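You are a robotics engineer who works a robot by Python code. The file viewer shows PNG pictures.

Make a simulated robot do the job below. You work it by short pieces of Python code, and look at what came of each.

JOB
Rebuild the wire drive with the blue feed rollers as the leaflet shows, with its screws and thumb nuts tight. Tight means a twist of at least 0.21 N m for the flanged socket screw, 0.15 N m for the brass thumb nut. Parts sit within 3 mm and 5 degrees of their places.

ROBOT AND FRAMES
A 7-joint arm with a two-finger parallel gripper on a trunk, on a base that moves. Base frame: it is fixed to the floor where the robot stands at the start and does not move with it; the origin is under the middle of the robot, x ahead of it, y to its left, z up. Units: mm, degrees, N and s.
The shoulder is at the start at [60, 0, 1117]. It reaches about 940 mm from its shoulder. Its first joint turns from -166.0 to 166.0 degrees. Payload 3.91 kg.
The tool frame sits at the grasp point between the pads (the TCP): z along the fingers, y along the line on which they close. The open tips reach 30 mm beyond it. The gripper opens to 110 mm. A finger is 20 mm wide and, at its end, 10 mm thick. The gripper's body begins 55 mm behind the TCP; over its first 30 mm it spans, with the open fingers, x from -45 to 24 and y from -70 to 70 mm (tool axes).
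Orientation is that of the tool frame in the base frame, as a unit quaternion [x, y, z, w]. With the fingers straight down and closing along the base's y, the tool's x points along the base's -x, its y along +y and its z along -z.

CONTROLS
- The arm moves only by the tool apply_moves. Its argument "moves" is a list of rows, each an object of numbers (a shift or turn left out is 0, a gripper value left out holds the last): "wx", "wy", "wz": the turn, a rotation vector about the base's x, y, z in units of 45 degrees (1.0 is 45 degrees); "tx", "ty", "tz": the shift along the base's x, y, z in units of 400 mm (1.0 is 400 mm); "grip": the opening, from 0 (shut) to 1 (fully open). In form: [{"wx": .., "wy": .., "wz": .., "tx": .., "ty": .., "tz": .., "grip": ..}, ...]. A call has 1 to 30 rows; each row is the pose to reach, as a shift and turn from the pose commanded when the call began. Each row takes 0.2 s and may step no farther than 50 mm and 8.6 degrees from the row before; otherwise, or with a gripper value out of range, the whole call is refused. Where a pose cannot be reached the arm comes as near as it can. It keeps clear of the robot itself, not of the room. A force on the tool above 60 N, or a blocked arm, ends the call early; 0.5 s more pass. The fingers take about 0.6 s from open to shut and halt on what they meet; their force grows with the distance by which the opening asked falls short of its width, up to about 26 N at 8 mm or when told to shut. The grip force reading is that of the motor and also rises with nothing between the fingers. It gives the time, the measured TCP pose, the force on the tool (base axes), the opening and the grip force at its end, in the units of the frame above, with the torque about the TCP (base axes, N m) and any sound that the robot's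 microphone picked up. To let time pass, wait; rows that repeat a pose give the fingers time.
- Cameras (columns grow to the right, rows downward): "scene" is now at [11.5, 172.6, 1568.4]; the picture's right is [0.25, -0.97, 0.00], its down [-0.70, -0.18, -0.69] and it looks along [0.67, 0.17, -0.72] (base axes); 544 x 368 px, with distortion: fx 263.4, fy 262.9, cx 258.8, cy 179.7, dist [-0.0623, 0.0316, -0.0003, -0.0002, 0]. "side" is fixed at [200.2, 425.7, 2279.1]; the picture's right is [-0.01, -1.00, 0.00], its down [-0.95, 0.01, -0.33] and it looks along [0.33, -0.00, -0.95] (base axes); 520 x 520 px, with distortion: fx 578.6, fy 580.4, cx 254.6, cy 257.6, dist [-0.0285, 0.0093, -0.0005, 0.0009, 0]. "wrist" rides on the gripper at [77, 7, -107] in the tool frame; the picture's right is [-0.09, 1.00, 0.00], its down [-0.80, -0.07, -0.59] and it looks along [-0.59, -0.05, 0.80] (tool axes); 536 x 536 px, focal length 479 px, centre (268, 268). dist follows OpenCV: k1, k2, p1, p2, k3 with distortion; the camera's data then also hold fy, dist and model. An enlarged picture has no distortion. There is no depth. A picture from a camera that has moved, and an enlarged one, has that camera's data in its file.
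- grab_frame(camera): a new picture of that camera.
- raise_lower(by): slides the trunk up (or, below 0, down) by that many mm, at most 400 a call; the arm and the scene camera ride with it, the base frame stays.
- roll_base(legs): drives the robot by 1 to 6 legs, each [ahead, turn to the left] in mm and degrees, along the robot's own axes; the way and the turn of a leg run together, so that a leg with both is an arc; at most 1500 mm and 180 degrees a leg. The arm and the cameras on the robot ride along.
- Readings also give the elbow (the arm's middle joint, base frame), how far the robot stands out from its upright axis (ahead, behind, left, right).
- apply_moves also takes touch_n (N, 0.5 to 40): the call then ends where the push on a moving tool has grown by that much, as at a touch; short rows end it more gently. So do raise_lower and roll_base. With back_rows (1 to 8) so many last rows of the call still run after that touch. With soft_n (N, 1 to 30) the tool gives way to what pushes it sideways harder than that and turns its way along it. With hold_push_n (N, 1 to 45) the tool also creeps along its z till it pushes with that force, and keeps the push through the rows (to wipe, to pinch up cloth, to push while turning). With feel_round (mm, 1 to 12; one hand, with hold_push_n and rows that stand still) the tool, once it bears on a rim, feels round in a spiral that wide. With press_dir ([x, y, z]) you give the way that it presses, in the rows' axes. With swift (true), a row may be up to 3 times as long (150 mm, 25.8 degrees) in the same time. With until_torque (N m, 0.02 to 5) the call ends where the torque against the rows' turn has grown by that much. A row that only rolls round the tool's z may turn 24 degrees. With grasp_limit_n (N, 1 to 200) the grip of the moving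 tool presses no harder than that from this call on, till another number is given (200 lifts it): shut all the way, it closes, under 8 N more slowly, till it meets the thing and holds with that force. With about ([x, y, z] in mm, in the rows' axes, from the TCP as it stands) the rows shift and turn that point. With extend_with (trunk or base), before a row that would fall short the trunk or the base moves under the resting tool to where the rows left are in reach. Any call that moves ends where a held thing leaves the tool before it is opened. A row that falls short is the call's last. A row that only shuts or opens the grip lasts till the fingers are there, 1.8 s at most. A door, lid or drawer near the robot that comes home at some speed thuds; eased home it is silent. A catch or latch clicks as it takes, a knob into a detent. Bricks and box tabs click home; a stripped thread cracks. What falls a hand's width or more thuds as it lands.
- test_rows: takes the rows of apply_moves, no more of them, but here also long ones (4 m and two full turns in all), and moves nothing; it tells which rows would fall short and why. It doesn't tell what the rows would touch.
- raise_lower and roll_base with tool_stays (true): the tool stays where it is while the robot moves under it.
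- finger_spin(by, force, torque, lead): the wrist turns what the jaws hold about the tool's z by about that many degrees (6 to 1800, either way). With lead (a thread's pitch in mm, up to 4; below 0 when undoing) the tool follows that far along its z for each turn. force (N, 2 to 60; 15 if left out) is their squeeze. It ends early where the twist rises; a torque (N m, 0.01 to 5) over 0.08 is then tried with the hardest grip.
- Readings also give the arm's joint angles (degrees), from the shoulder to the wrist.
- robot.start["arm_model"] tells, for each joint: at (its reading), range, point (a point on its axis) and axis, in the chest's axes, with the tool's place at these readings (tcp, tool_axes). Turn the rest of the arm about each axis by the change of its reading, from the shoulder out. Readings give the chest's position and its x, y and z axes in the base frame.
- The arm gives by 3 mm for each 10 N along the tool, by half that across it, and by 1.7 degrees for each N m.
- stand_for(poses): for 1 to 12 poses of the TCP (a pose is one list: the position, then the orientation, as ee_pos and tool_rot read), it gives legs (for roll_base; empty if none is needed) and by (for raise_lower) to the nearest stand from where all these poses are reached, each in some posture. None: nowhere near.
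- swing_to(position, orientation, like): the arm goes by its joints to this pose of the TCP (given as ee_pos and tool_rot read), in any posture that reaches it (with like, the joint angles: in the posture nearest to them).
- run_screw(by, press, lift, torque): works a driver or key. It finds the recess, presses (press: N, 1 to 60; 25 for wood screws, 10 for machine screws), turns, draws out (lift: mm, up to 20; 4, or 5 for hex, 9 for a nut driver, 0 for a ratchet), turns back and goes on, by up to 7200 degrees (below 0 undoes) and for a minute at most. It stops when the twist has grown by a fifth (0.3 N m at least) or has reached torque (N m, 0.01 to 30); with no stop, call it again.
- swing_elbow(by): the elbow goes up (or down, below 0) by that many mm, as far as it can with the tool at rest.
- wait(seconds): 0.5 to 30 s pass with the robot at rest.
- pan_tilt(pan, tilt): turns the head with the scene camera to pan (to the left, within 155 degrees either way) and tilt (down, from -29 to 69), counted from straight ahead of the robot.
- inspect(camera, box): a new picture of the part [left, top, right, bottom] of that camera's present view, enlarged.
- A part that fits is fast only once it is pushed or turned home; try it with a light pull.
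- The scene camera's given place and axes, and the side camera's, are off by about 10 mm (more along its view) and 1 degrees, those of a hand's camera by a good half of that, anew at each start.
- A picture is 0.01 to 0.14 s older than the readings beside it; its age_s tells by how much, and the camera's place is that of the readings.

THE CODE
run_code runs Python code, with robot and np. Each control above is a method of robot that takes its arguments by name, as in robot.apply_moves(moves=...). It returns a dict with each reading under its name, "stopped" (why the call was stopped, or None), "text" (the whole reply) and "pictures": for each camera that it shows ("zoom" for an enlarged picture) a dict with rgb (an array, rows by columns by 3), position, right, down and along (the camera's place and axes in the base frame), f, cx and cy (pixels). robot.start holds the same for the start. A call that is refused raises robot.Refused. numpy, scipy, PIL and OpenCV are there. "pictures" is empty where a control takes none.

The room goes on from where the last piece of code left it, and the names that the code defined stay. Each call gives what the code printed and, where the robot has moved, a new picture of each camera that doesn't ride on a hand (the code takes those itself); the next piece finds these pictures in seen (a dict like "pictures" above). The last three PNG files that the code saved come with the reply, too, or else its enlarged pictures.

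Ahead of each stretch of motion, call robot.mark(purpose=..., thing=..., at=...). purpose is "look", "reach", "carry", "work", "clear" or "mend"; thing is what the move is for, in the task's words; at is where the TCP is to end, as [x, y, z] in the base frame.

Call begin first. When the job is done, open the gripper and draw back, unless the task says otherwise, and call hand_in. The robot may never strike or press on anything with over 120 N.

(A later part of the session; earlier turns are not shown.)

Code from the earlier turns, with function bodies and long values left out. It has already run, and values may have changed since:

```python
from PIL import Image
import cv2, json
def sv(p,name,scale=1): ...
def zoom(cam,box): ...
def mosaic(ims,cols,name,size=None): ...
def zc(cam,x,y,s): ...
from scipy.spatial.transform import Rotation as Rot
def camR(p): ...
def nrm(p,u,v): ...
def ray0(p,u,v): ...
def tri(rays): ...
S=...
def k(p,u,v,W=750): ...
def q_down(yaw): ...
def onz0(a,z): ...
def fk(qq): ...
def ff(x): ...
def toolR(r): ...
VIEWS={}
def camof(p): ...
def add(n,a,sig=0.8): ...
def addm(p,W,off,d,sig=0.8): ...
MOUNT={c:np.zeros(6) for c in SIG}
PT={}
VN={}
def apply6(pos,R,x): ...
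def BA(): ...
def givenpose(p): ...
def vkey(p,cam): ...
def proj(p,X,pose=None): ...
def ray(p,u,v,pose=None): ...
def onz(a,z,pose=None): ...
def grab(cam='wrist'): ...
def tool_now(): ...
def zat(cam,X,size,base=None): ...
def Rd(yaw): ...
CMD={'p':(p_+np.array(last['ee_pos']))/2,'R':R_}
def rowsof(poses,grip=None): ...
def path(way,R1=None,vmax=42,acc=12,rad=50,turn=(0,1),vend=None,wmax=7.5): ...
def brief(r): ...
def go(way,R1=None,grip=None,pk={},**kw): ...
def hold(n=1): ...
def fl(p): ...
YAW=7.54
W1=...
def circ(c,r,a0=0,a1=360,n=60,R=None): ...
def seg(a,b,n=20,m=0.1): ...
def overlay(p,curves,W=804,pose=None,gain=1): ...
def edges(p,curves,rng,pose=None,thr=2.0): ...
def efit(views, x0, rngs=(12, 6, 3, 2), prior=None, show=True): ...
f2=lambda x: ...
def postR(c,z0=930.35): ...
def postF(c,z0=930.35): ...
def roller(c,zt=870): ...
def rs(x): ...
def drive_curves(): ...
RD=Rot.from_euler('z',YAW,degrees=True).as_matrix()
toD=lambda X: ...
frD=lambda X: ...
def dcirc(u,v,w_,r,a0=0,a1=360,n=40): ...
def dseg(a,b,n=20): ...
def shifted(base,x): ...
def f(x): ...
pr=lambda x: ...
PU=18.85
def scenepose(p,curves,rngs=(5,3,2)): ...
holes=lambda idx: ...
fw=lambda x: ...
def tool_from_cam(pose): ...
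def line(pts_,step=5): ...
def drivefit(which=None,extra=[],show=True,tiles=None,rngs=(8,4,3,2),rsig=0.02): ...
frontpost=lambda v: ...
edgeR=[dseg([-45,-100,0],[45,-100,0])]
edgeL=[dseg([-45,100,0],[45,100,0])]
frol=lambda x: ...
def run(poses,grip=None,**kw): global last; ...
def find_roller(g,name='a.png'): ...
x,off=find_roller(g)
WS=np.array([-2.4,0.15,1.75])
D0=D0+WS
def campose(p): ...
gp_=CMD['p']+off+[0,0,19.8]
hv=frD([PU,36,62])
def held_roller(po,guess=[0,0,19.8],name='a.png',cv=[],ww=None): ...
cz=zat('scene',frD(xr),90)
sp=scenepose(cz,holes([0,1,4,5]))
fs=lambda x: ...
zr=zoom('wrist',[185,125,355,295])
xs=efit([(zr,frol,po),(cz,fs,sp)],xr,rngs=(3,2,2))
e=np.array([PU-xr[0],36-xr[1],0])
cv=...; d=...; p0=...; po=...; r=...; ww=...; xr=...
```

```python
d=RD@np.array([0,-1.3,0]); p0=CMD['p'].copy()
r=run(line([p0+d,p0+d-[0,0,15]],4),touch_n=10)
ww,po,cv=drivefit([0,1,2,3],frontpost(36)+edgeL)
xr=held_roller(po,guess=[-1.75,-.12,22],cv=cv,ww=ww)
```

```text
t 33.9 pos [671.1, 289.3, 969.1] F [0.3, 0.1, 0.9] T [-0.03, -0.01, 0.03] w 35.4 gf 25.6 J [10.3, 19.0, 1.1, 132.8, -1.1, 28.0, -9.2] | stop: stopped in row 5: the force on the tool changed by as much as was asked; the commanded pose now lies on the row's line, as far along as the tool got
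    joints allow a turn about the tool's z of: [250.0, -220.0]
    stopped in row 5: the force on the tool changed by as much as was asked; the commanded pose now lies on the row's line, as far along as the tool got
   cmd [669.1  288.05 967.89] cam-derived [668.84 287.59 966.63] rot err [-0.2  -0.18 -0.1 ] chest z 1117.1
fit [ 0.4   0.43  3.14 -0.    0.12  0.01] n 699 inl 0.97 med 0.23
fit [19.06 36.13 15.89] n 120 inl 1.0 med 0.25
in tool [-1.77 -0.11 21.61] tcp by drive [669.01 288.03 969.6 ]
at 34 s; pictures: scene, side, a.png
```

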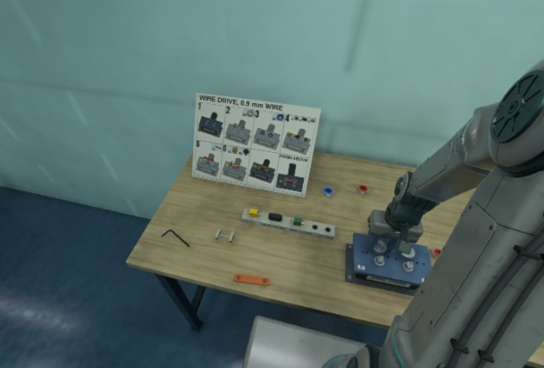

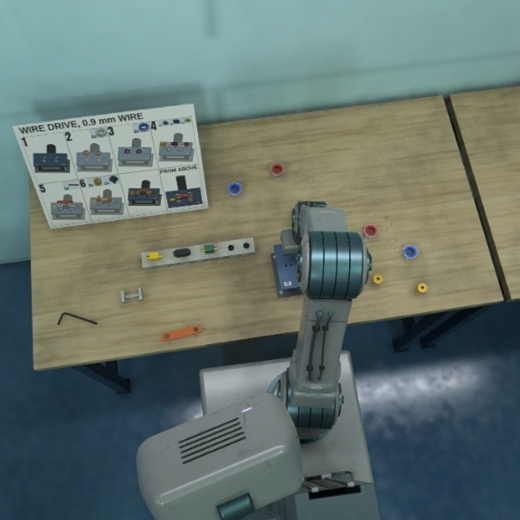

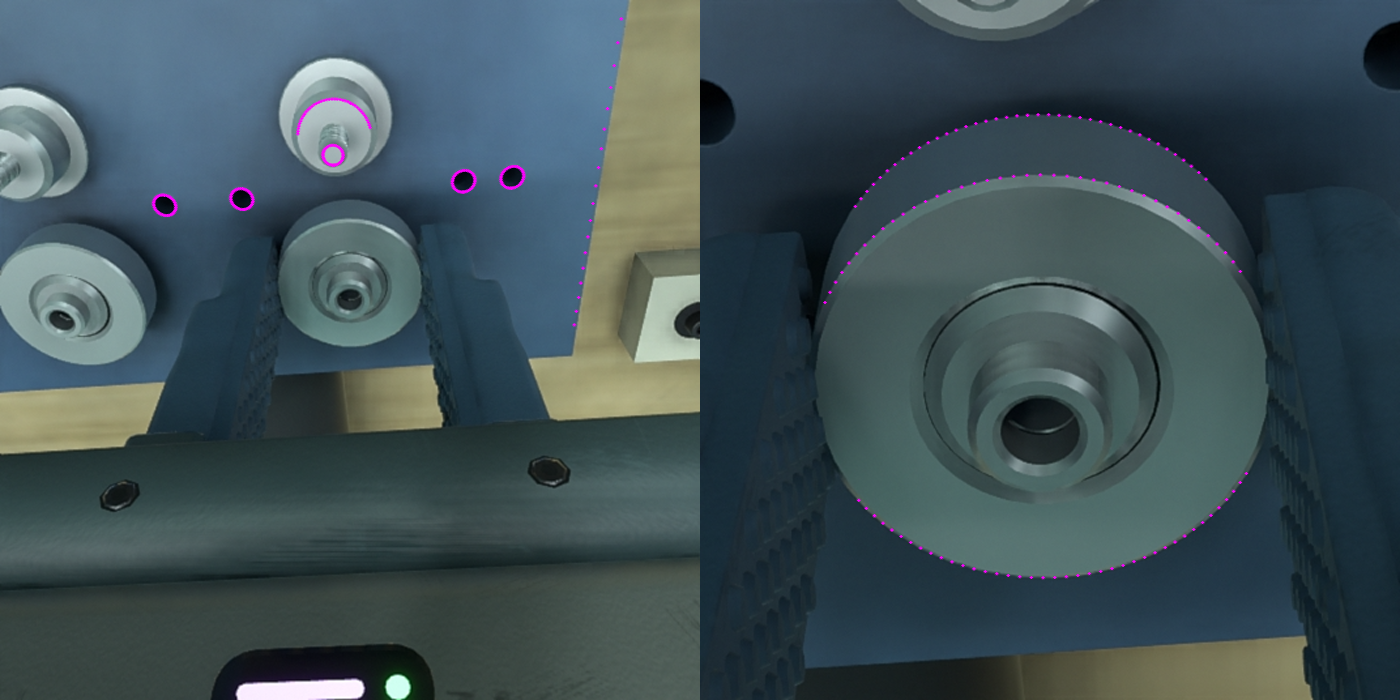

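```python
CMD['p']=tool_from_cam(po)[0]
robot.mark(purpose='clear',thing='plain roller',at=fl(CMD['p']))
r=run(hold(1),52)
g=PT['blueF']; pre=np.array([g[0],g[1]-1,925])
robot.mark(purpose='reach',thing='blue feed roller',at=fl([g[0],g[1],891]))
r=go([CMD['p']+[0,0,62],pre+[-15,-25,70],pre],pk=dict(rad=40))
x,off=find_roller(g)
```

```text
t 34.4 pos [671.0, 289.4, 968.9] F [0.4, 0.3, -1.0] T [-0.02, -0.01, 0.03] w 52.1 gf 0.0 J [10.3, 19.0, 1.1, 132.8, -1.1, 27.9, -9.2] | stop: None
    mean force: [-0.11, 0.03, 0.29]
    joints allow a turn about the tool's z of: [250.0, -220.0]
   cmd [669.01 288.03 969.6 ] cam-derived [668.82 287.68 966.52] rot err [-0.21 -0.17 -0.1 ] chest z 1117.2
t 37.4 pos [887.2, 453.3, 924.3] F [-0.2, 0.3, -0.5] T [0.01, 0.01, -0.01] w 52.1 gf 0.0 J [-6.1, 48.9, 2.6, 83.7, -3.0, 47.3, 9.0] | stop: None
    joints allow a turn about the tool's z of: [200.0, -220.0]
   cmd [886.99 452.14 925.  ] cam-derived [888.1  453.39 924.31] rot err [-0.17 -0.16 -0.06] chest z 1117.2
fit [890.2  453.88 866.29] n 138 inl 0.83 med 0.21
offset from tcp [  2.1    0.49 -58.02]
at 37 s; pictures: scene, side, a.png
```

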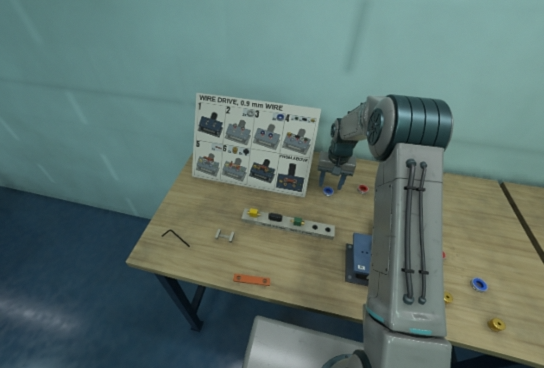

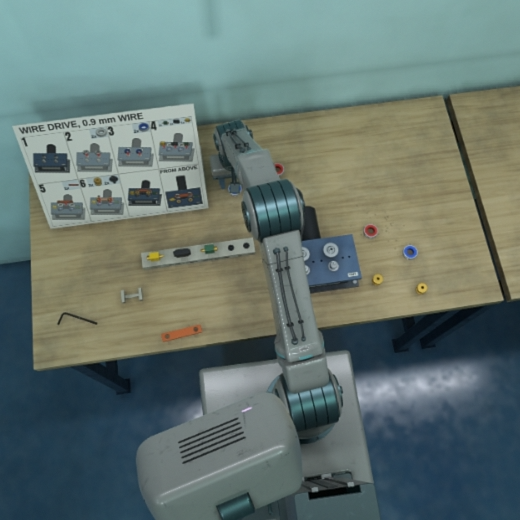

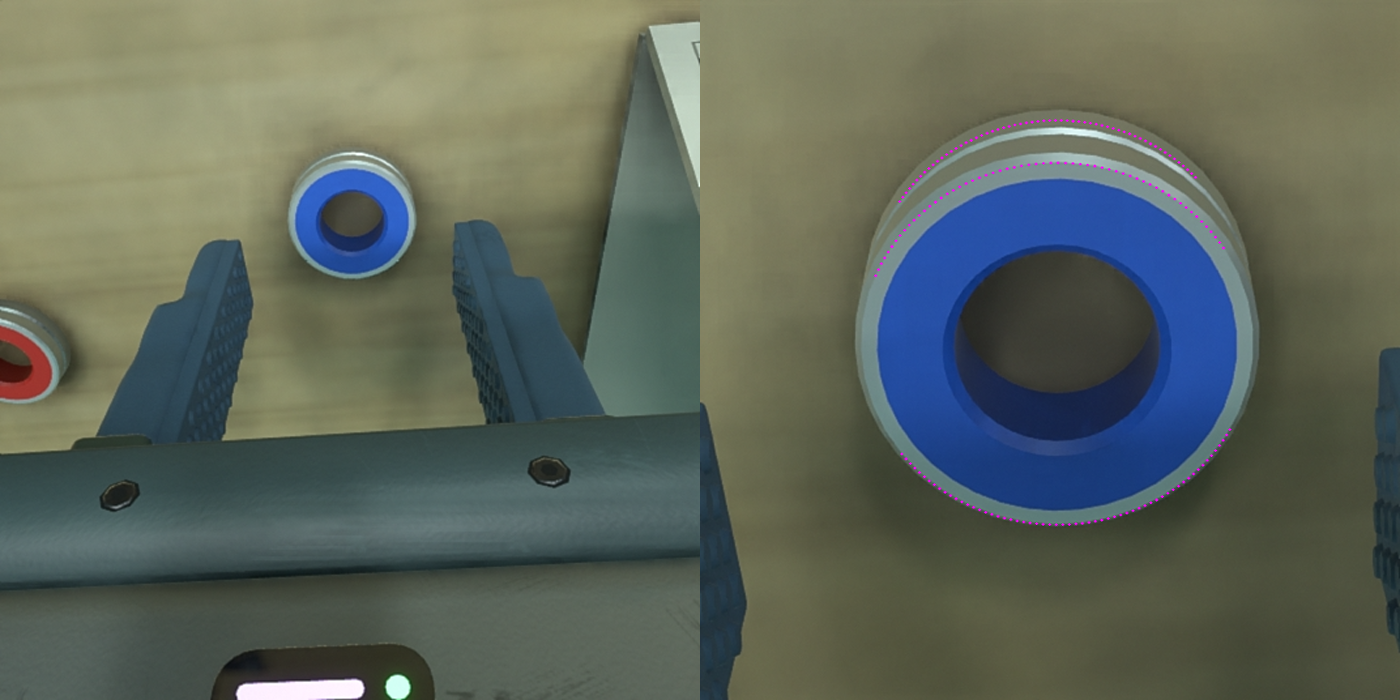

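```python
ww=grab(); z3=zat('wrist',g,170,ww)
f=lambda x:[circ([x[0],x[1],871.8],x[2])]
x=efit([(z3,f,None)],[887.5,453.6,16.5],rngs=(5,3,2))
f=lambda x:[circ(x[:3],x[3]),circ([x[0],x[1],x[2]-1],9.32,130,240),circ([x[0],x[1],x[2]-.5],18.44,160,215),circ([x[0],x[1],x[2]-.5],18.44,-40,50),circ([x[0],x[1],x[2]-11],9.32,-30,45)]
x=efit([(z3,f,None)],[x[0],x[1],871.8,x[2]],rngs=(3,2,2))
off=x[:3]-tool_from_cam(campose(ww))[0]; print(off)
mosaic([overlay(z3,f(x),1000)],1,'a.png')
```

```text
fit [887.27 453.75  16.31] n 60 inl 1.0 med 0.02
fit [887.81 453.77 870.39  16.45] n 300 inl 0.77 med 0.28
[ -0.29   0.38 -53.92]
at 37 s; pictures: a.png
```

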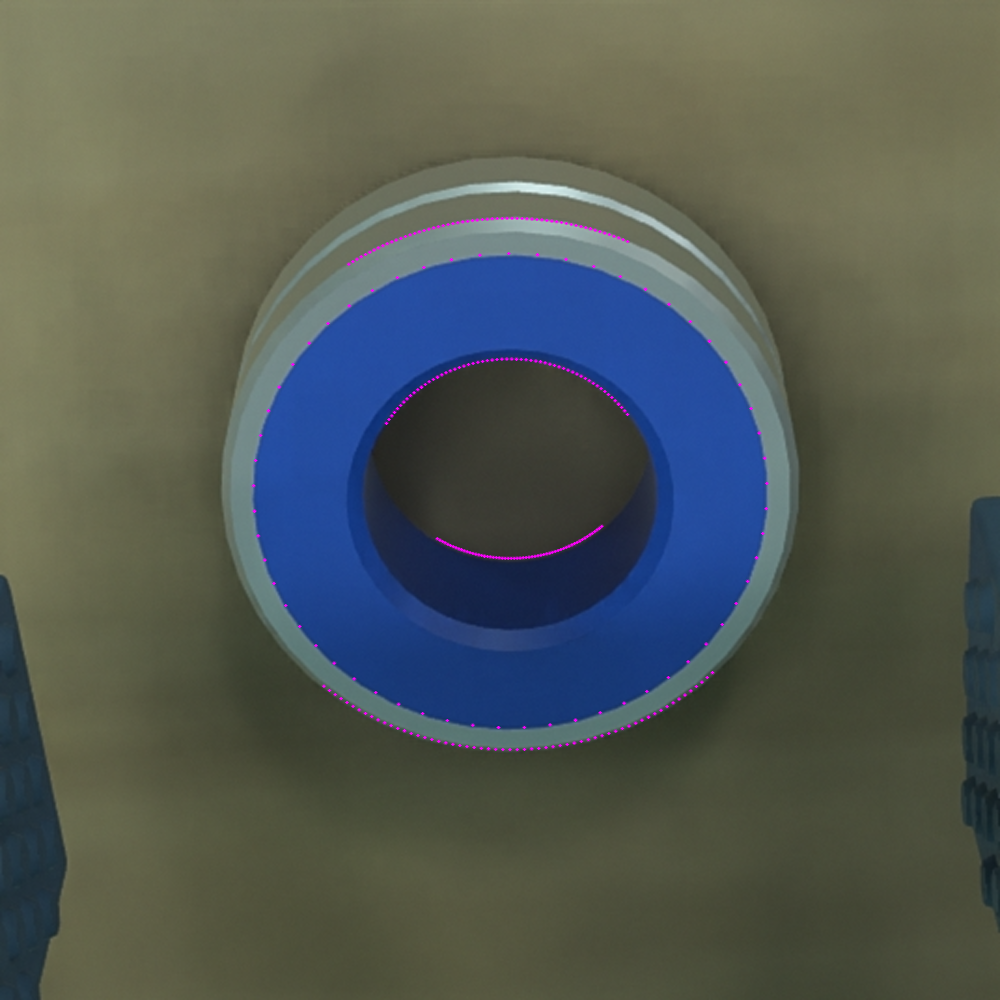

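```python
def grasp_at(gp_,wopen,**kw):
    ps=path([gp_],acc=9)
    return run(ps+[(gp_,CMD['R'])]*2,[wopen]*(len(ps)+1)+[0],**kw)
r=grasp_at(CMD['p']+off+[0,0,20.3],52)
assert 32<r['width']<39
hv=frD([-PU,36,56])
robot.mark(purpose='carry',thing='blue feed roller',at=fl(frD([-PU,36,36.5])))
r=go([CMD['p']+[-5,-8,85],hv+[60,40,48],hv+[0,0,42],hv],pk=dict(rad=40))
fblue=lambda x:[dcirc(x[0],x[1],x[2],16.45)]
def held_blue(po,guess=[0,0,20.5],cv=[],ww=None,hs=[0,1,4,5],stereo=True):
    zr=zoom('wrist',[185,125,355,295]); tp,tR=tool_from_cam(po)
    im=np.asarray(zr['rgb'],float); zb=dict(zr); zb['rgb']=np.repeat(np.clip((im[...,2]-im[...,0])/(im.sum(2)+10)*400,0,255)[...,None],3,2)
    xr=efit([(zb,fblue,po)],toD(tp+tR@guess),rngs=(20,10,4,2))
    print('in tool',tR.T@(frD(xr)-tp),'tcp by drive',tp)
    ims=[overlay(ww,cv,700,pose=po),overlay(zr,fblue(xr),700,pose=po)]
    if stereo:
        cz=zat('scene',frD(xr),90); sp=scenepose(cz,holes(hs)); ims.append(overlay(cz,fblue(xr),1400,pose=sp)[130:830,350:1050])
    mosaic(ims,3,'a.png'); return xr
ww,po,cv=drivefit([0,1,2,3],frontpost(-36)+edgeL+[dseg([-58,-20,0],[-58,90,0])])
xr=held_blue(po,cv=cv,ww=ww)
```

```text
t 38.8 pos [886.8, 453.4, 890.8] F [0.2, -0.9, -0.4] T [0.0, 0.04, 0.01] w 36.1 gf 25.9 J [-6.2, 52.2, 2.5, 83.7, -3.1, 44.0, 9.0] | stop: None
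    mean force: [-0.07, 0.08, 0.44]
    joints allow a turn about the tool's z of: [200.0, -220.0]
   cmd [886.7  452.53 891.38] cam-derived [886.3  452.6  891.08] rot err [-0.22 -0.21 -0.07] chest z 1117.2
t 41.8 pos [633.3, 282.7, 987.2] F [0.1, 1.0, -1.2] T [0.01, 0.02, -0.05] w 36.1 gf 26.2 J [10.6, 12.5, -0.1, 138.5, -0.2, 28.8, -11.6] | stop: None
    joints allow a turn about the tool's z of: [250.0, -230.0]
   cmd [633.23 282.97 988.11] cam-derived [632.85 282.13 987.  ] rot err [-0.13 -0.08 -0.09] chest z 1117.2
fit [-0.43 -0.68  1.57 -0.   -0.    0.08] n 519 inl 0.89 med 0.25
fit [-19.29  34.53  36.81] n 40 inl 1.0 med 0.02
in tool [-0.53 -0.13 19.66] tcp by drive [632.42 281.56 988.57]
fit [0.02 0.01] n 127 inl 1.0 med 0.22
at 42 s; pictures: scene, side
```

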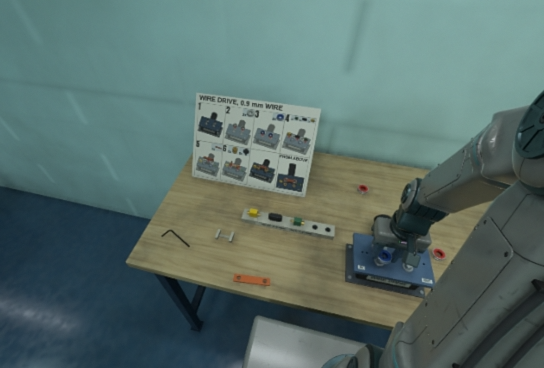

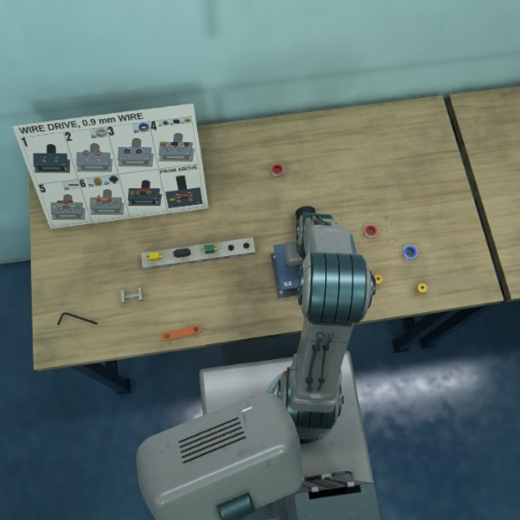

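View /workdir/runs/start0/a.png

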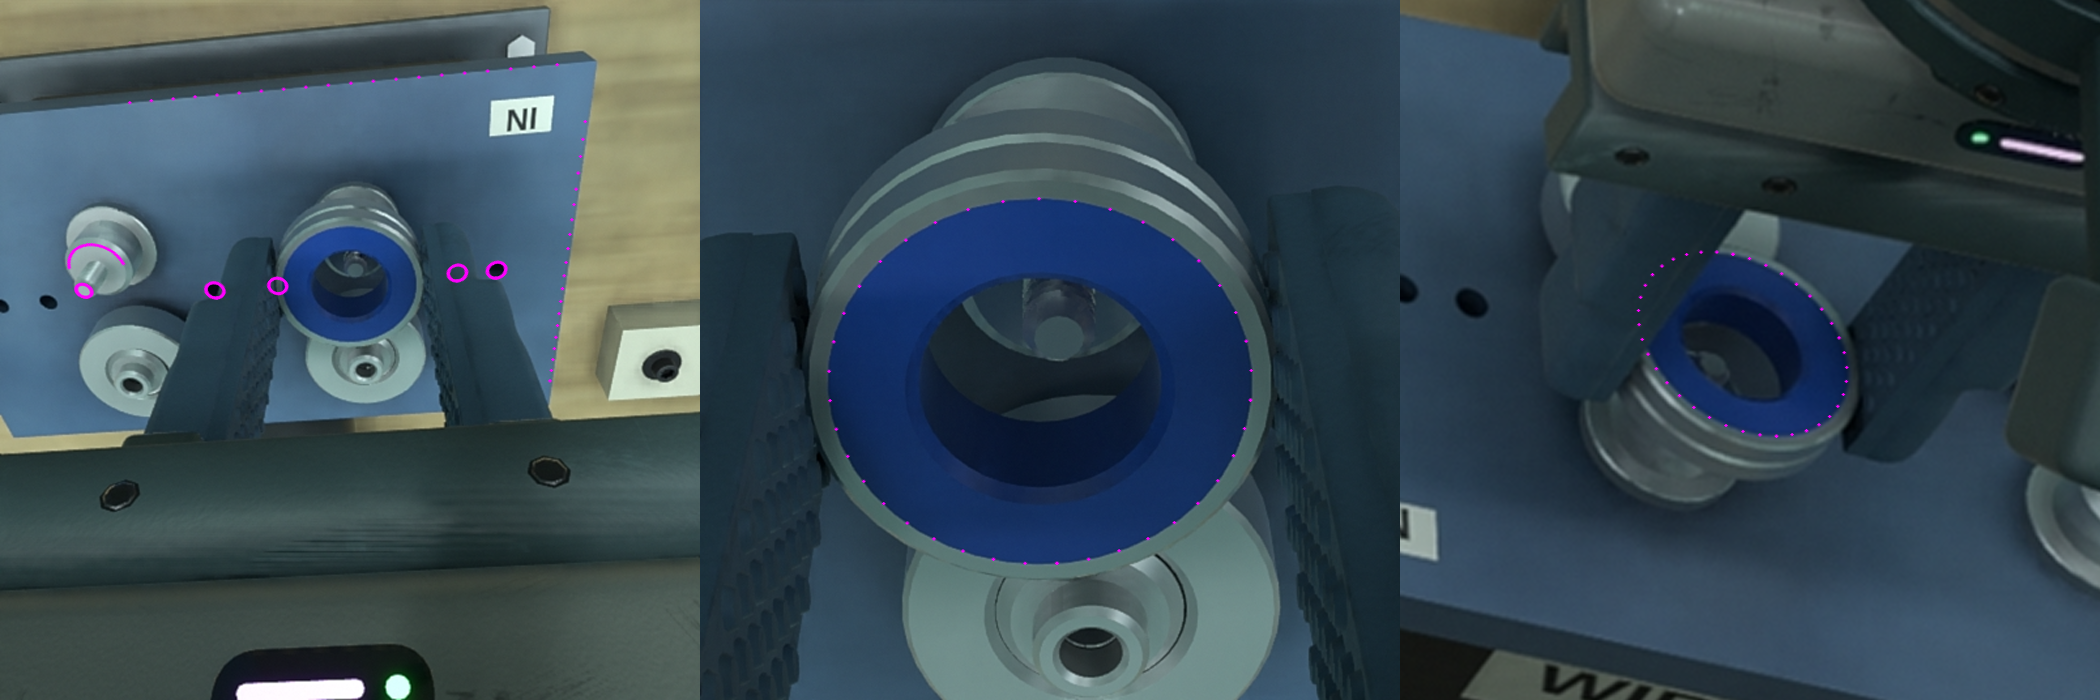

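```python
def mosaic(ims,cols,name,size=None):
    ims=[np.asarray(i['rgb'] if isinstance(i,dict) else i).astype(np.uint8) for i in ims]
    if size: ims=[cv2.resize(i,(size,int(size*i.shape[0]/i.shape[1])),interpolation=cv2.INTER_CUBIC) for i in ims]
    h=max(i.shape[0] for i in ims); w=max(i.shape[1] for i in ims)
    rows=(len(ims)+cols-1)//cols
    M=np.zeros((rows*h,min(cols,len(ims))*w,3),np.uint8)
    for k,i in enumerate(ims):
        M[(k//cols)*h:(k//cols)*h+i.shape[0],(k%cols)*w:(k%cols)*w+i.shape[1]]=i
    if M.shape[1]>1950: M=cv2.resize(M,(1800,int(M.shape[0]*1800/M.shape[1])),interpolation=cv2.INTER_AREA)
    Image.fromarray(M).save(name)
d=RD@np.array([0.35,1.05,0]); p0=CMD['p'].copy()
r=run(line([p0+d-[0,0,4],p0+d-[0,0,24]]),touch_n=10)
ww,po,cv=drivefit([4],frontpost(-36)+frontpost(36)[1:]+edgeL+[dseg([-58,-20,0],[-58,90,0])])
xr=held_blue(po,[-.5,-.1,19.7],cv=cv,ww=ww,stereo=False)
```

```text
t 43.5 pos [634.1, 285.3, 964.9] F [-0.5, -0.4, 1.3] T [0.01, -0.03, 0.0] w 36.1 gf 25.7 J [10.4, 15.9, -0.1, 139.1, -0.2, 24.8, -11.2] | stop: stopped in row 5: the force on the tool changed by as much as was asked; the commanded pose now lies on the row's line, as far along as the tool got
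    joints allow a turn about the tool's z of: [250.0, -230.0]
    stopped in row 5: the force on the tool changed by as much as was asked; the commanded pose now lies on the row's line, as far along as the tool got
   cmd [633.44 284.06 965.03] cam-derived [634.4  285.   965.11] rot err [-0.06 -0.16 -0.14] chest z 1117.1
fit [-0.88 -1.29  2.26 -0.18  0.23  0.07] n 426 inl 0.92 med 0.25
fit [-18.42  36.27  15.28] n 40 inl 1.0 med 0.24
in tool [-0.58 -0.15 19.64] tcp by drive [633.06 283.44 967.04]
at 44 s; pictures: scene, side, a.png
```

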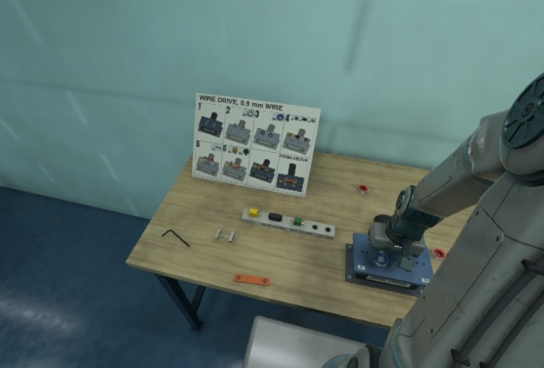

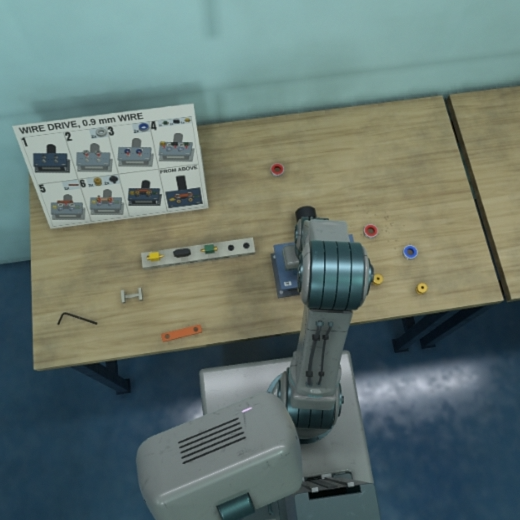

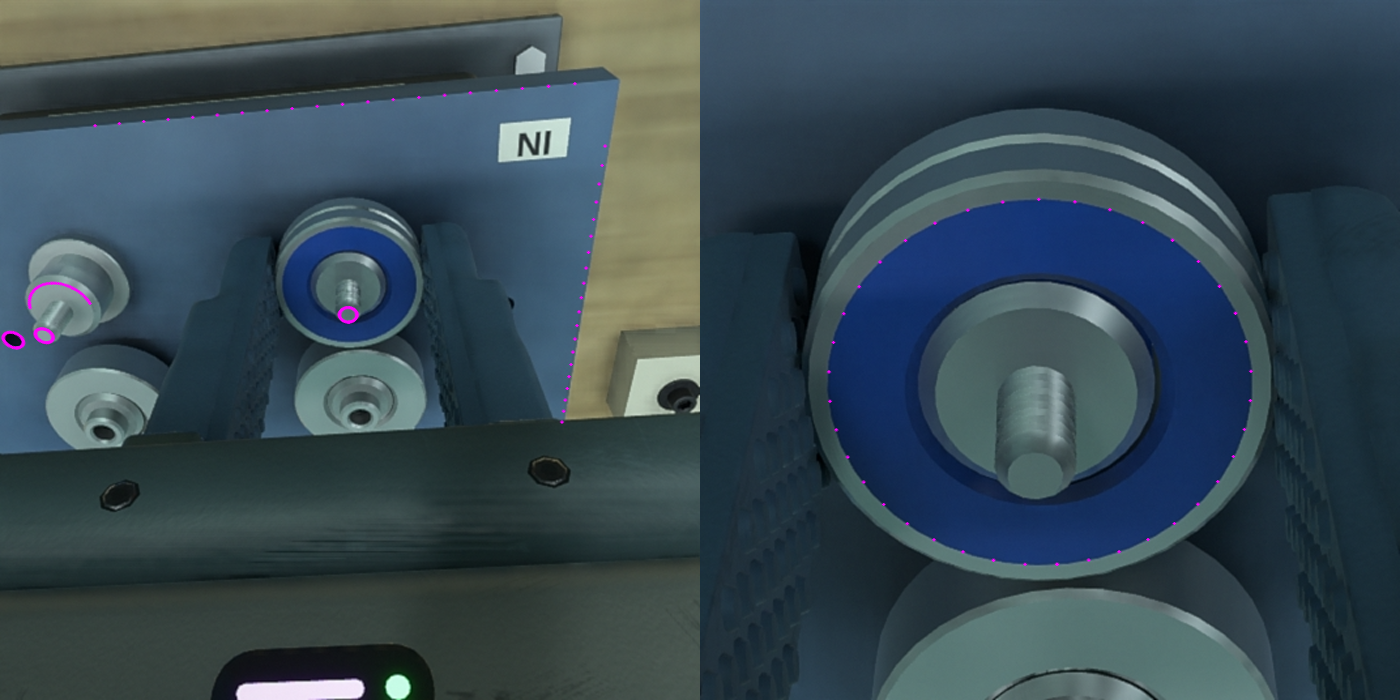

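```python
robot.mark(purpose='clear',thing='blue feed roller',at=fl(CMD['p']))
r=run(hold(1),52)
g=PT['blueR']; pre=np.array([g[0],g[1],925])
robot.mark(purpose='reach',thing='blue feed roller',at=fl([g[0],g[1],891]))
r=go([CMD['p']+[0,0,58],pre+[-5,25,92],pre],pk=dict(rad=40))
def bluemask(zr):
    im=np.asarray(zr['rgb'],float); zb={a:b for a,b in zr.items() if a!='sm'}; zb['rgb']=np.repeat(np.clip((im[...,2]-im[...,0])/(im.sum(2)+10)*400,0,255)[...,None],3,2); return zb
ww=grab(); z3=zat('wrist',g,190,ww)
f=lambda x:[circ(x[:3],16.45)]
x=efit([(bluemask(z3),f,None)],g,rngs=(25,12,5,2))
off=x[:3]-tool_from_cam(campose(ww))[0]; print(off)
mosaic([ww,overlay(z3,f(x))],2,'a.png',700)
```

```text
t 44.1 pos [634.0, 285.4, 964.7] F [0.0, -0.8, 0.2] T [-0.01, 0.0, -0.02] w 52.2 gf 0.1 J [10.4, 16.0, -0.1, 139.1, -0.2, 24.7, -11.2] | stop: None
    mean force: [0.38, 0.03, 0.07]
    joints allow a turn about the tool's z of: [250.0, -230.0]
   cmd [633.44 284.06 965.03] cam-derived [634.38 285.11 964.99] rot err [-0.06 -0.15 -0.13] chest z 1117.2
t 47.1 pos [701.9, -2.9, 926.6] F [-0.5, 0.6, -0.9] T [-0.03, -0.01, -0.03] w 52.2 gf 0.0 J [40.4, 38.1, -5.9, 106.5, 6.5, 35.7, -51.3] | stop: None
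    joints allow a turn about the tool's z of: [270.0, -180.0]
   cmd [699.37  -1.07 925.  ] cam-derived [701.17  -3.18 924.33] rot err [ 0.15 -0.09 -0.04] chest z 1117.2
fit [700.65  -0.38 868.74] n 60 inl 1.0 med 0.01
[ -0.51   2.8  -55.59]
at 47 s; pictures: scene, side, a.png
```

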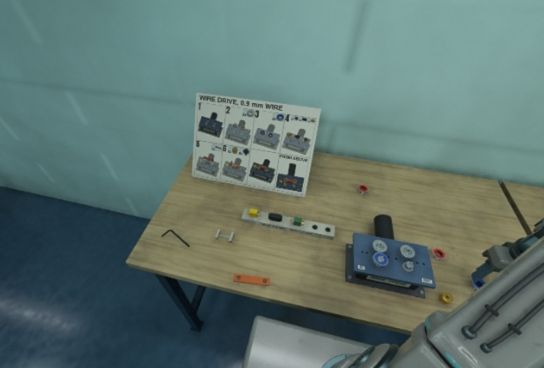

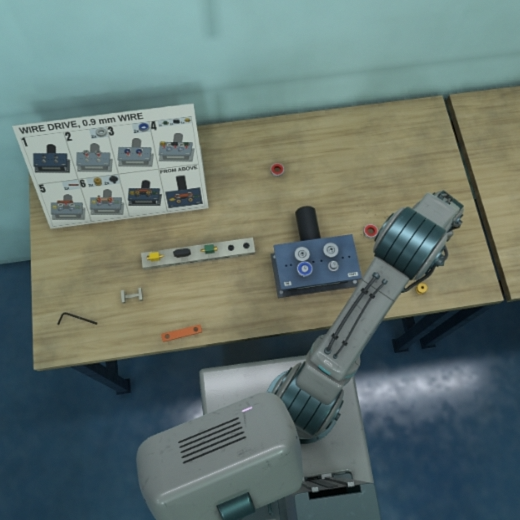

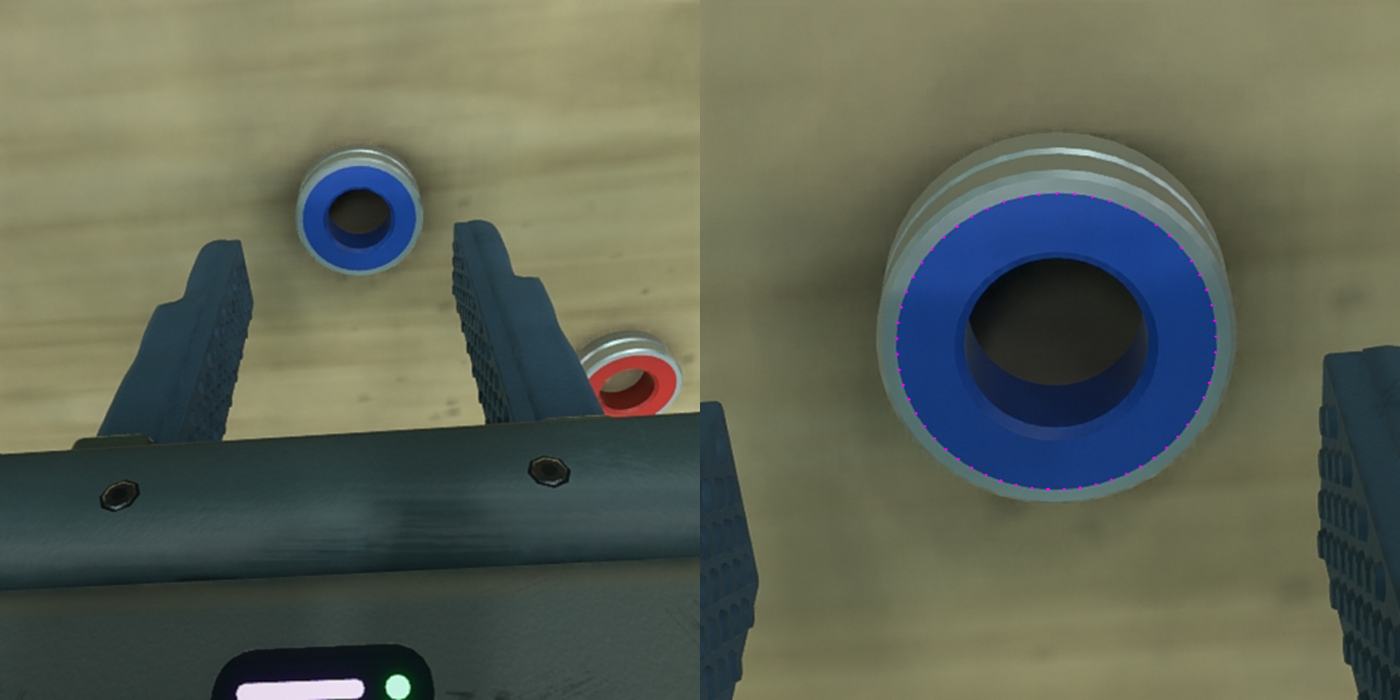

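```python
r=grasp_at(CMD['p']+off+[0,-0.5,21],52)
assert 32<r['width']<39
hv=frD([-PU,-36,55])
robot.mark(purpose='carry',thing='blue feed roller',at=fl(frD([-PU,-36,36.5])))
r=go([CMD['p']+[-5,20,138],hv+[0,0,42],hv],pk=dict(rad=40))
cvR=frontpost(36)[1:]+edgeR+[dseg([-58,-90,0],[-58,20,0])]
ww,po,cv=drivefit([2,5],cvR+frontpost(-36)[1:])
xr=held_blue(po,cv=cv,ww=ww,hs=[1,2,3])
```

```text
t 49.0 pos [700.3, 2.8, 892.1] F [0.3, -0.5, 0.1] T [-0.01, 0.01, 0.02] w 36.0 gf 26.0 J [40.5, 41.8, -5.3, 107.2, 6.9, 31.3, -51.3] | stop: None
    mean force: [0.1, -0.06, 0.05]
    joints allow a turn about the tool's z of: [270.0, -180.0]
   cmd [698.86   1.23 890.41] cam-derived [699.13   2.27 890.93] rot err [ 0.04 -0.02 -0.01] chest z 1117.2
t 51.8 pos [642.5, 211.6, 989.3] F [-0.6, 0.7, -0.8] T [-0.01, 0.03, 0.0] w 36.0 gf 25.9 J [19.8, 14.8, -3.0, 134.2, 1.6, 31.0, -25.0] | stop: None
    joints allow a turn about the tool's z of: [260.0, -210.0]
   cmd [642.68 211.59 987.11] cam-derived [643.8  210.16 988.72] rot err [-0.02  0.06 -0.08] chest z 1117.2
fit [-0.65  0.22  2.07  0.08  0.   -0.05] n 470 inl 0.94 med 0.25
fit [-18.27 -37.29  38.2 ] n 40 inl 1.0 med 0.25
in tool [-0.29 -0.14 20.48] tcp by drive [643.14 210.47 990.79]
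fit [0.03 0.  ] n 80 inl 0.99 med 0.24
at 52 s; pictures: scene, side, a.png
```

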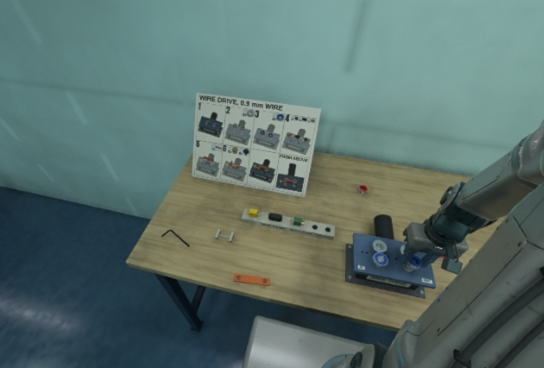

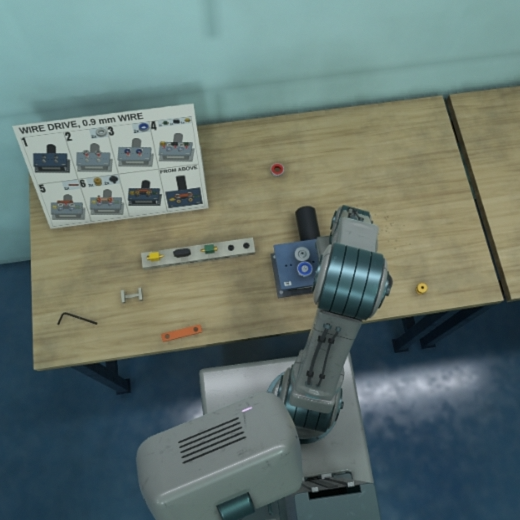

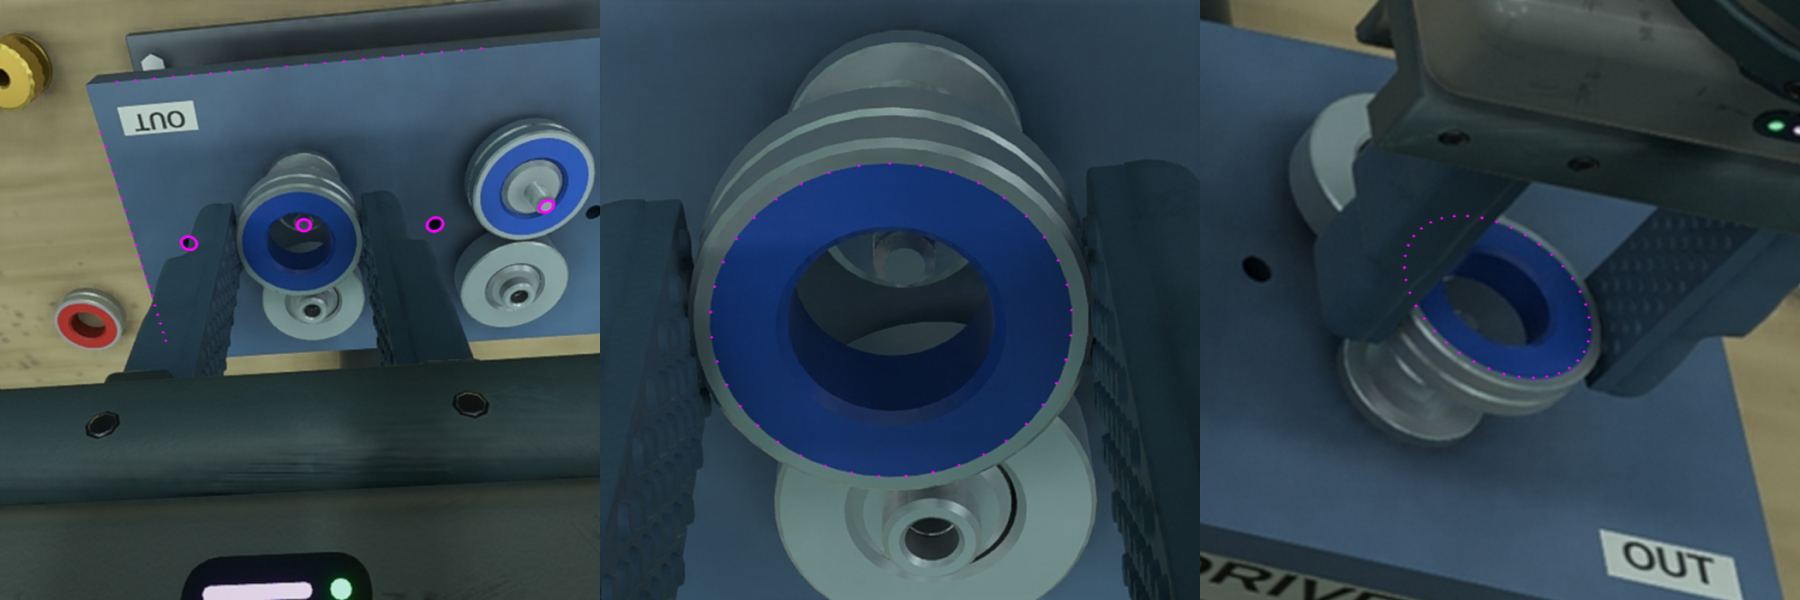

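```python
d=RD@np.array([-0.6,0.8,0]); p0=CMD['p'].copy()
r=run(line([p0+d-[0,0,4],p0+d-[0,0,26]]),touch_n=10)
ww,po,cv=drivefit([2],cvR+frontpost(-36)[1:])
xr=held_blue(po,[-.3,-.1,20.4],cv=cv,ww=ww,stereo=False)
# rack frame
K0=np.mean([PT[n] for n in('rBL','rBR','rFL','rFR')],0); e=PT['rBL']+PT['rFL']-PT['rBR']-PT['rFR']; print(K0,np.degrees(np.arctan2(-e[0],e[1])))
def oldpose(p):
    key=('wrist',)+tuple(np.round(p['position'],1)); a_,R=apply6(*apply6(*VIEWS[key],VN[key]),np.array([0,0,0,-.42,.06,-.23])); return a_+WS,R
def ortho(p,c,z,half=(30,40),s=10,pose=None,R=None):
    R=RD if R is None else R
    uu,vv=np.meshgrid(np.arange(half[0],-half[0],-1/s),np.arange(half[1],-half[1],-1/s),indexing='ij')
    X=np.c_[uu.ravel(),vv.ravel(),0*uu.ravel()]@R.T+[c[0],c[1],z]; q=proj(p,X,pose).reshape(*uu.shape,2).astype(np.float32)
    return cv2.remap(np.asarray(p['rgb']).astype(np.uint8),q[...,0],q[...,1],cv2.INTER_CUBIC)
o1=oldpose(W1['green'])
def T2(a,b): 
    X,e=tri([ray(*a,o1),ray(*b)]); return RD.T@(X-K0),round(e[0],2)
print('green BR',T2((W1['green'],1293-1072,357),k(S['rackR'],192,1076-750)),'BL',T2((W1['green'],1465-1072,340),k(S['rackR'],76,1092-750)),'FR',T2((W1['green'],1291-1072,244),k(S['rackR'],201,1146-750)))
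print('black',T2((W1['black'],206,894-536),k(S['rackL'],1306-750,312)),T2((W1['black'],412,873-536),k(S['rackL'],1187-750,328)),T2((W1['black'],216,793-536),k(S['rackL'],1312-750,366)),T2((W1['black'],151,865-536),k(S['rackL'],1341-750,325)),T2((W1['black'],477,834-536),k(S['rackL'],1156-750,349)))
print('yellow',T2((W1['yellow'],968-536,905-536),k(S['rackL'],1002-750,351)),T2((W1['yellow'],988-536,786-536),k(S['rackL'],1008-750,408)))
```

```text
t 53.7 pos [643.8, 212.2, 966.1] F [-0.1, -0.3, 0.6] T [-0.01, 0.0, -0.02] w 36.0 gf 25.8 J [19.9, 18.0, -2.8, 135.2, 2.0, 26.8, -25.3] | stop: stopped in row 6: the force on the tool changed by as much as was asked; the commanded pose now lies on the row's line, as far along as the tool got
    joints allow a turn about the tool's z of: [260.0, -210.0]
    stopped in row 6: the force on the tool changed by as much as was asked; the commanded pose now lies on the row's line, as far along as the tool got
   cmd [641.98 212.31 966.76] cam-derived [642.21 211.38 967.48] rot err [-0.07 -0.06  0.01] chest z 1117.2
fit [ 0.65 -0.13  0.6   0.21  0.15 -0.1 ] n 385 inl 0.97 med 0.26
fit [-18.62 -36.14  15.25] n 40 inl 1.0 med 0.23
in tool [-0.39 -0.13 20.53] tcp by drive [642.56 211.52 967.88]
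[702.63 548.41 880.93] 7.577103668782578
green BR (array([  7.95, -41.83,  23.3 ]), np.float64(0.15)) BL (array([  7.81, -18.11,  23.66]), np.float64(0.16)) FR (array([ -6.94, -41.76,  21.6 ]), np.float64(0.06))
black (array([ 6.85, 25.91, 23.71]), np.float64(0.16)) (array([ 7.52, 54.36, 21.95]), np.float64(0.06)) (array([-6.66, 26.06, 23.13]), np.float64(0.18)) (array([ 2.22, 18.06, 23.73]), np.float64(0.02)) (array([ 2.78, 62.07, 22.97]), np.float64(0.07))
yellow (array([ 7.65, 98.11, 23.46]), np.float64(0.16)) (array([-7.17, 98.06, 22.57]), np.float64(0.5))
at 54 s; pictures: scene, side, a.png
```

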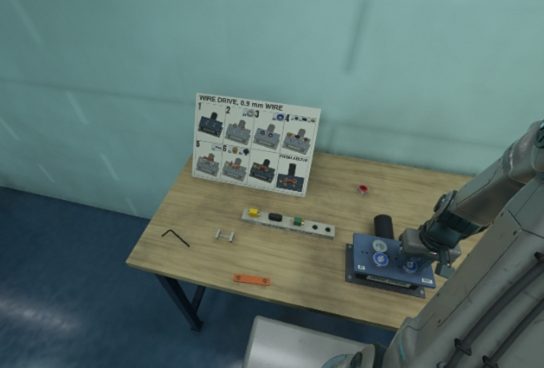

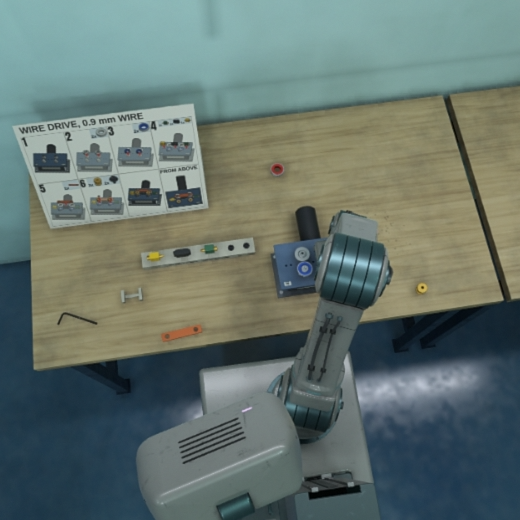

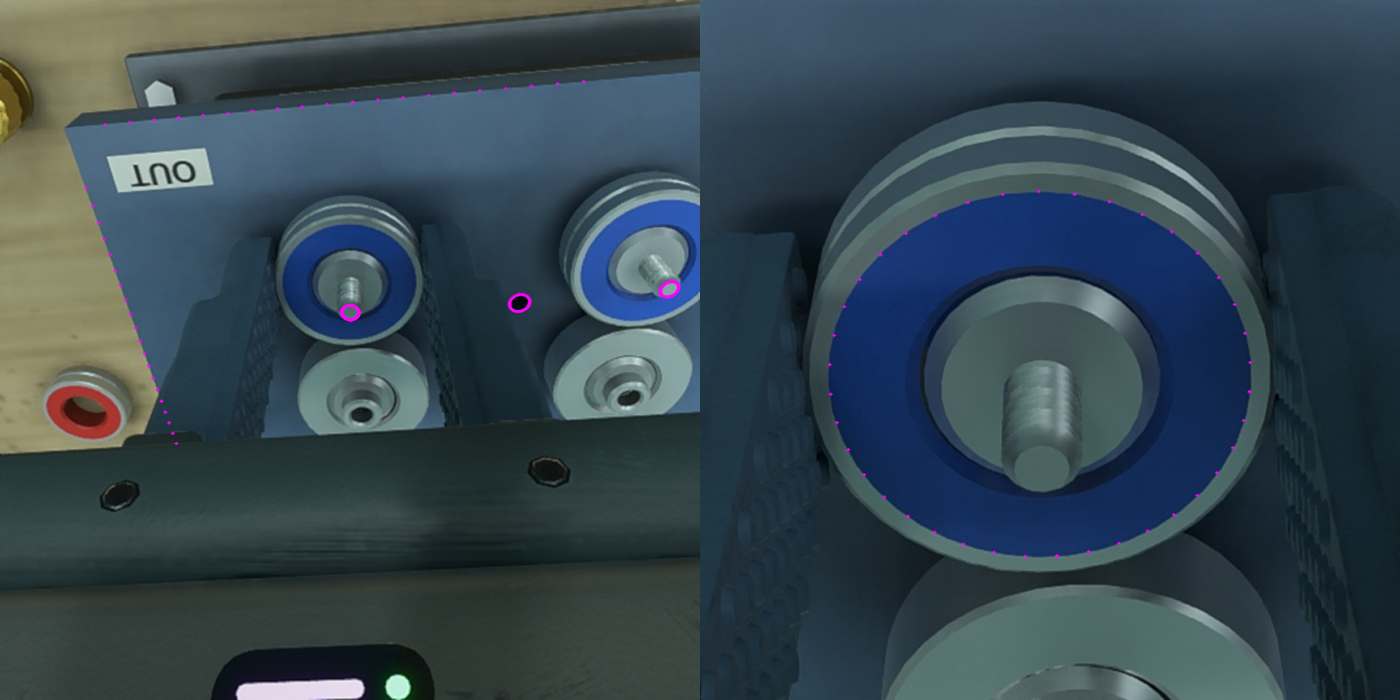

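```python
frK=lambda X: np.array(X,float)@RD.T+K0
toK=lambda X: RD.T@(np.array(X)-K0)
robot.mark(purpose='clear',thing='blue feed roller',at=fl(CMD['p']))
r=run(hold(1),48)
pre=frK([0,-30,23+30+20])
robot.mark(purpose='reach',thing='green wire guide',at=fl(frK([0,-30,37])))
ps=path([CMD['p']+[0,0,58],pre+[0,-25,68],pre],Rd(YAW+90),rad=40,turn=(.06,.93),wmax=8.3,vmax=36)
r=run(ps,[48]*3+[32]*(len(ps)-3))
def rect(x,a=8,b=12,dz=0,m=0.12,fr=frD,sides=(0,1,2,3)):
    R=Rot.from_euler('z',x[3],degrees=True).as_matrix()
    P=np.array([[a,b,dz],[-a,b,dz],[-a,-b,dz],[a,-b,dz]])@R.T+x[:3]
    return [fr(seg(P[i],P[(i+1)%4],20,m)) for i in sides]
ww=grab(); z3=zat('wrist',frK([0,-30,15]),200,ww)
rackc=[frK(seg([20,-140,0],[20,0,0],40)),frK(seg([-20,-140,0],[-20,0,0],40))]
mosaic([overlay(ww,rackc),overlay(z3,rect(np.array([0,-30,22,0]),fr=frK)+rect(np.array([0,-30,0,0]),fr=frK))],2,'a.png')
```

```text
t 54.2 pos [642.5, 212.9, 966.6] F [0.3, -0.1, 0.7] T [0.01, 0.01, -0.03] w 48.1 gf 0.1 J [20.0, 17.9, -2.8, 135.4, 2.0, 26.7, -25.4] | stop: None
    mean force: [0.06, -0.22, 0.38]
    joints allow a turn about the tool's z of: [260.0, -210.0]
   cmd [641.98 212.31 966.76] cam-derived [641.48 211.94 966.86] rot err [ 0.03 -0.04 -0.08] chest z 1117.2
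t 57.7 pos [705.5, 521.5, 952.2] F [0.2, -0.2, -0.1] T [-0.02, -0.02, -0.01] w 32.0 gf 0.1 J [-6.0, 31.4, 19.6, 116.2, -17.4, 35.0, -53.6] | stop: None
    joints allow a turn about the tool's z of: [300.0, -160.0]
   cmd [706.57 518.67 953.93] cam-derived [704.8  521.75 952.39] rot err [ 0.29 -0.08 -0.12] chest z 1117.2
at 58 s; pictures: scene, side, a.png
```

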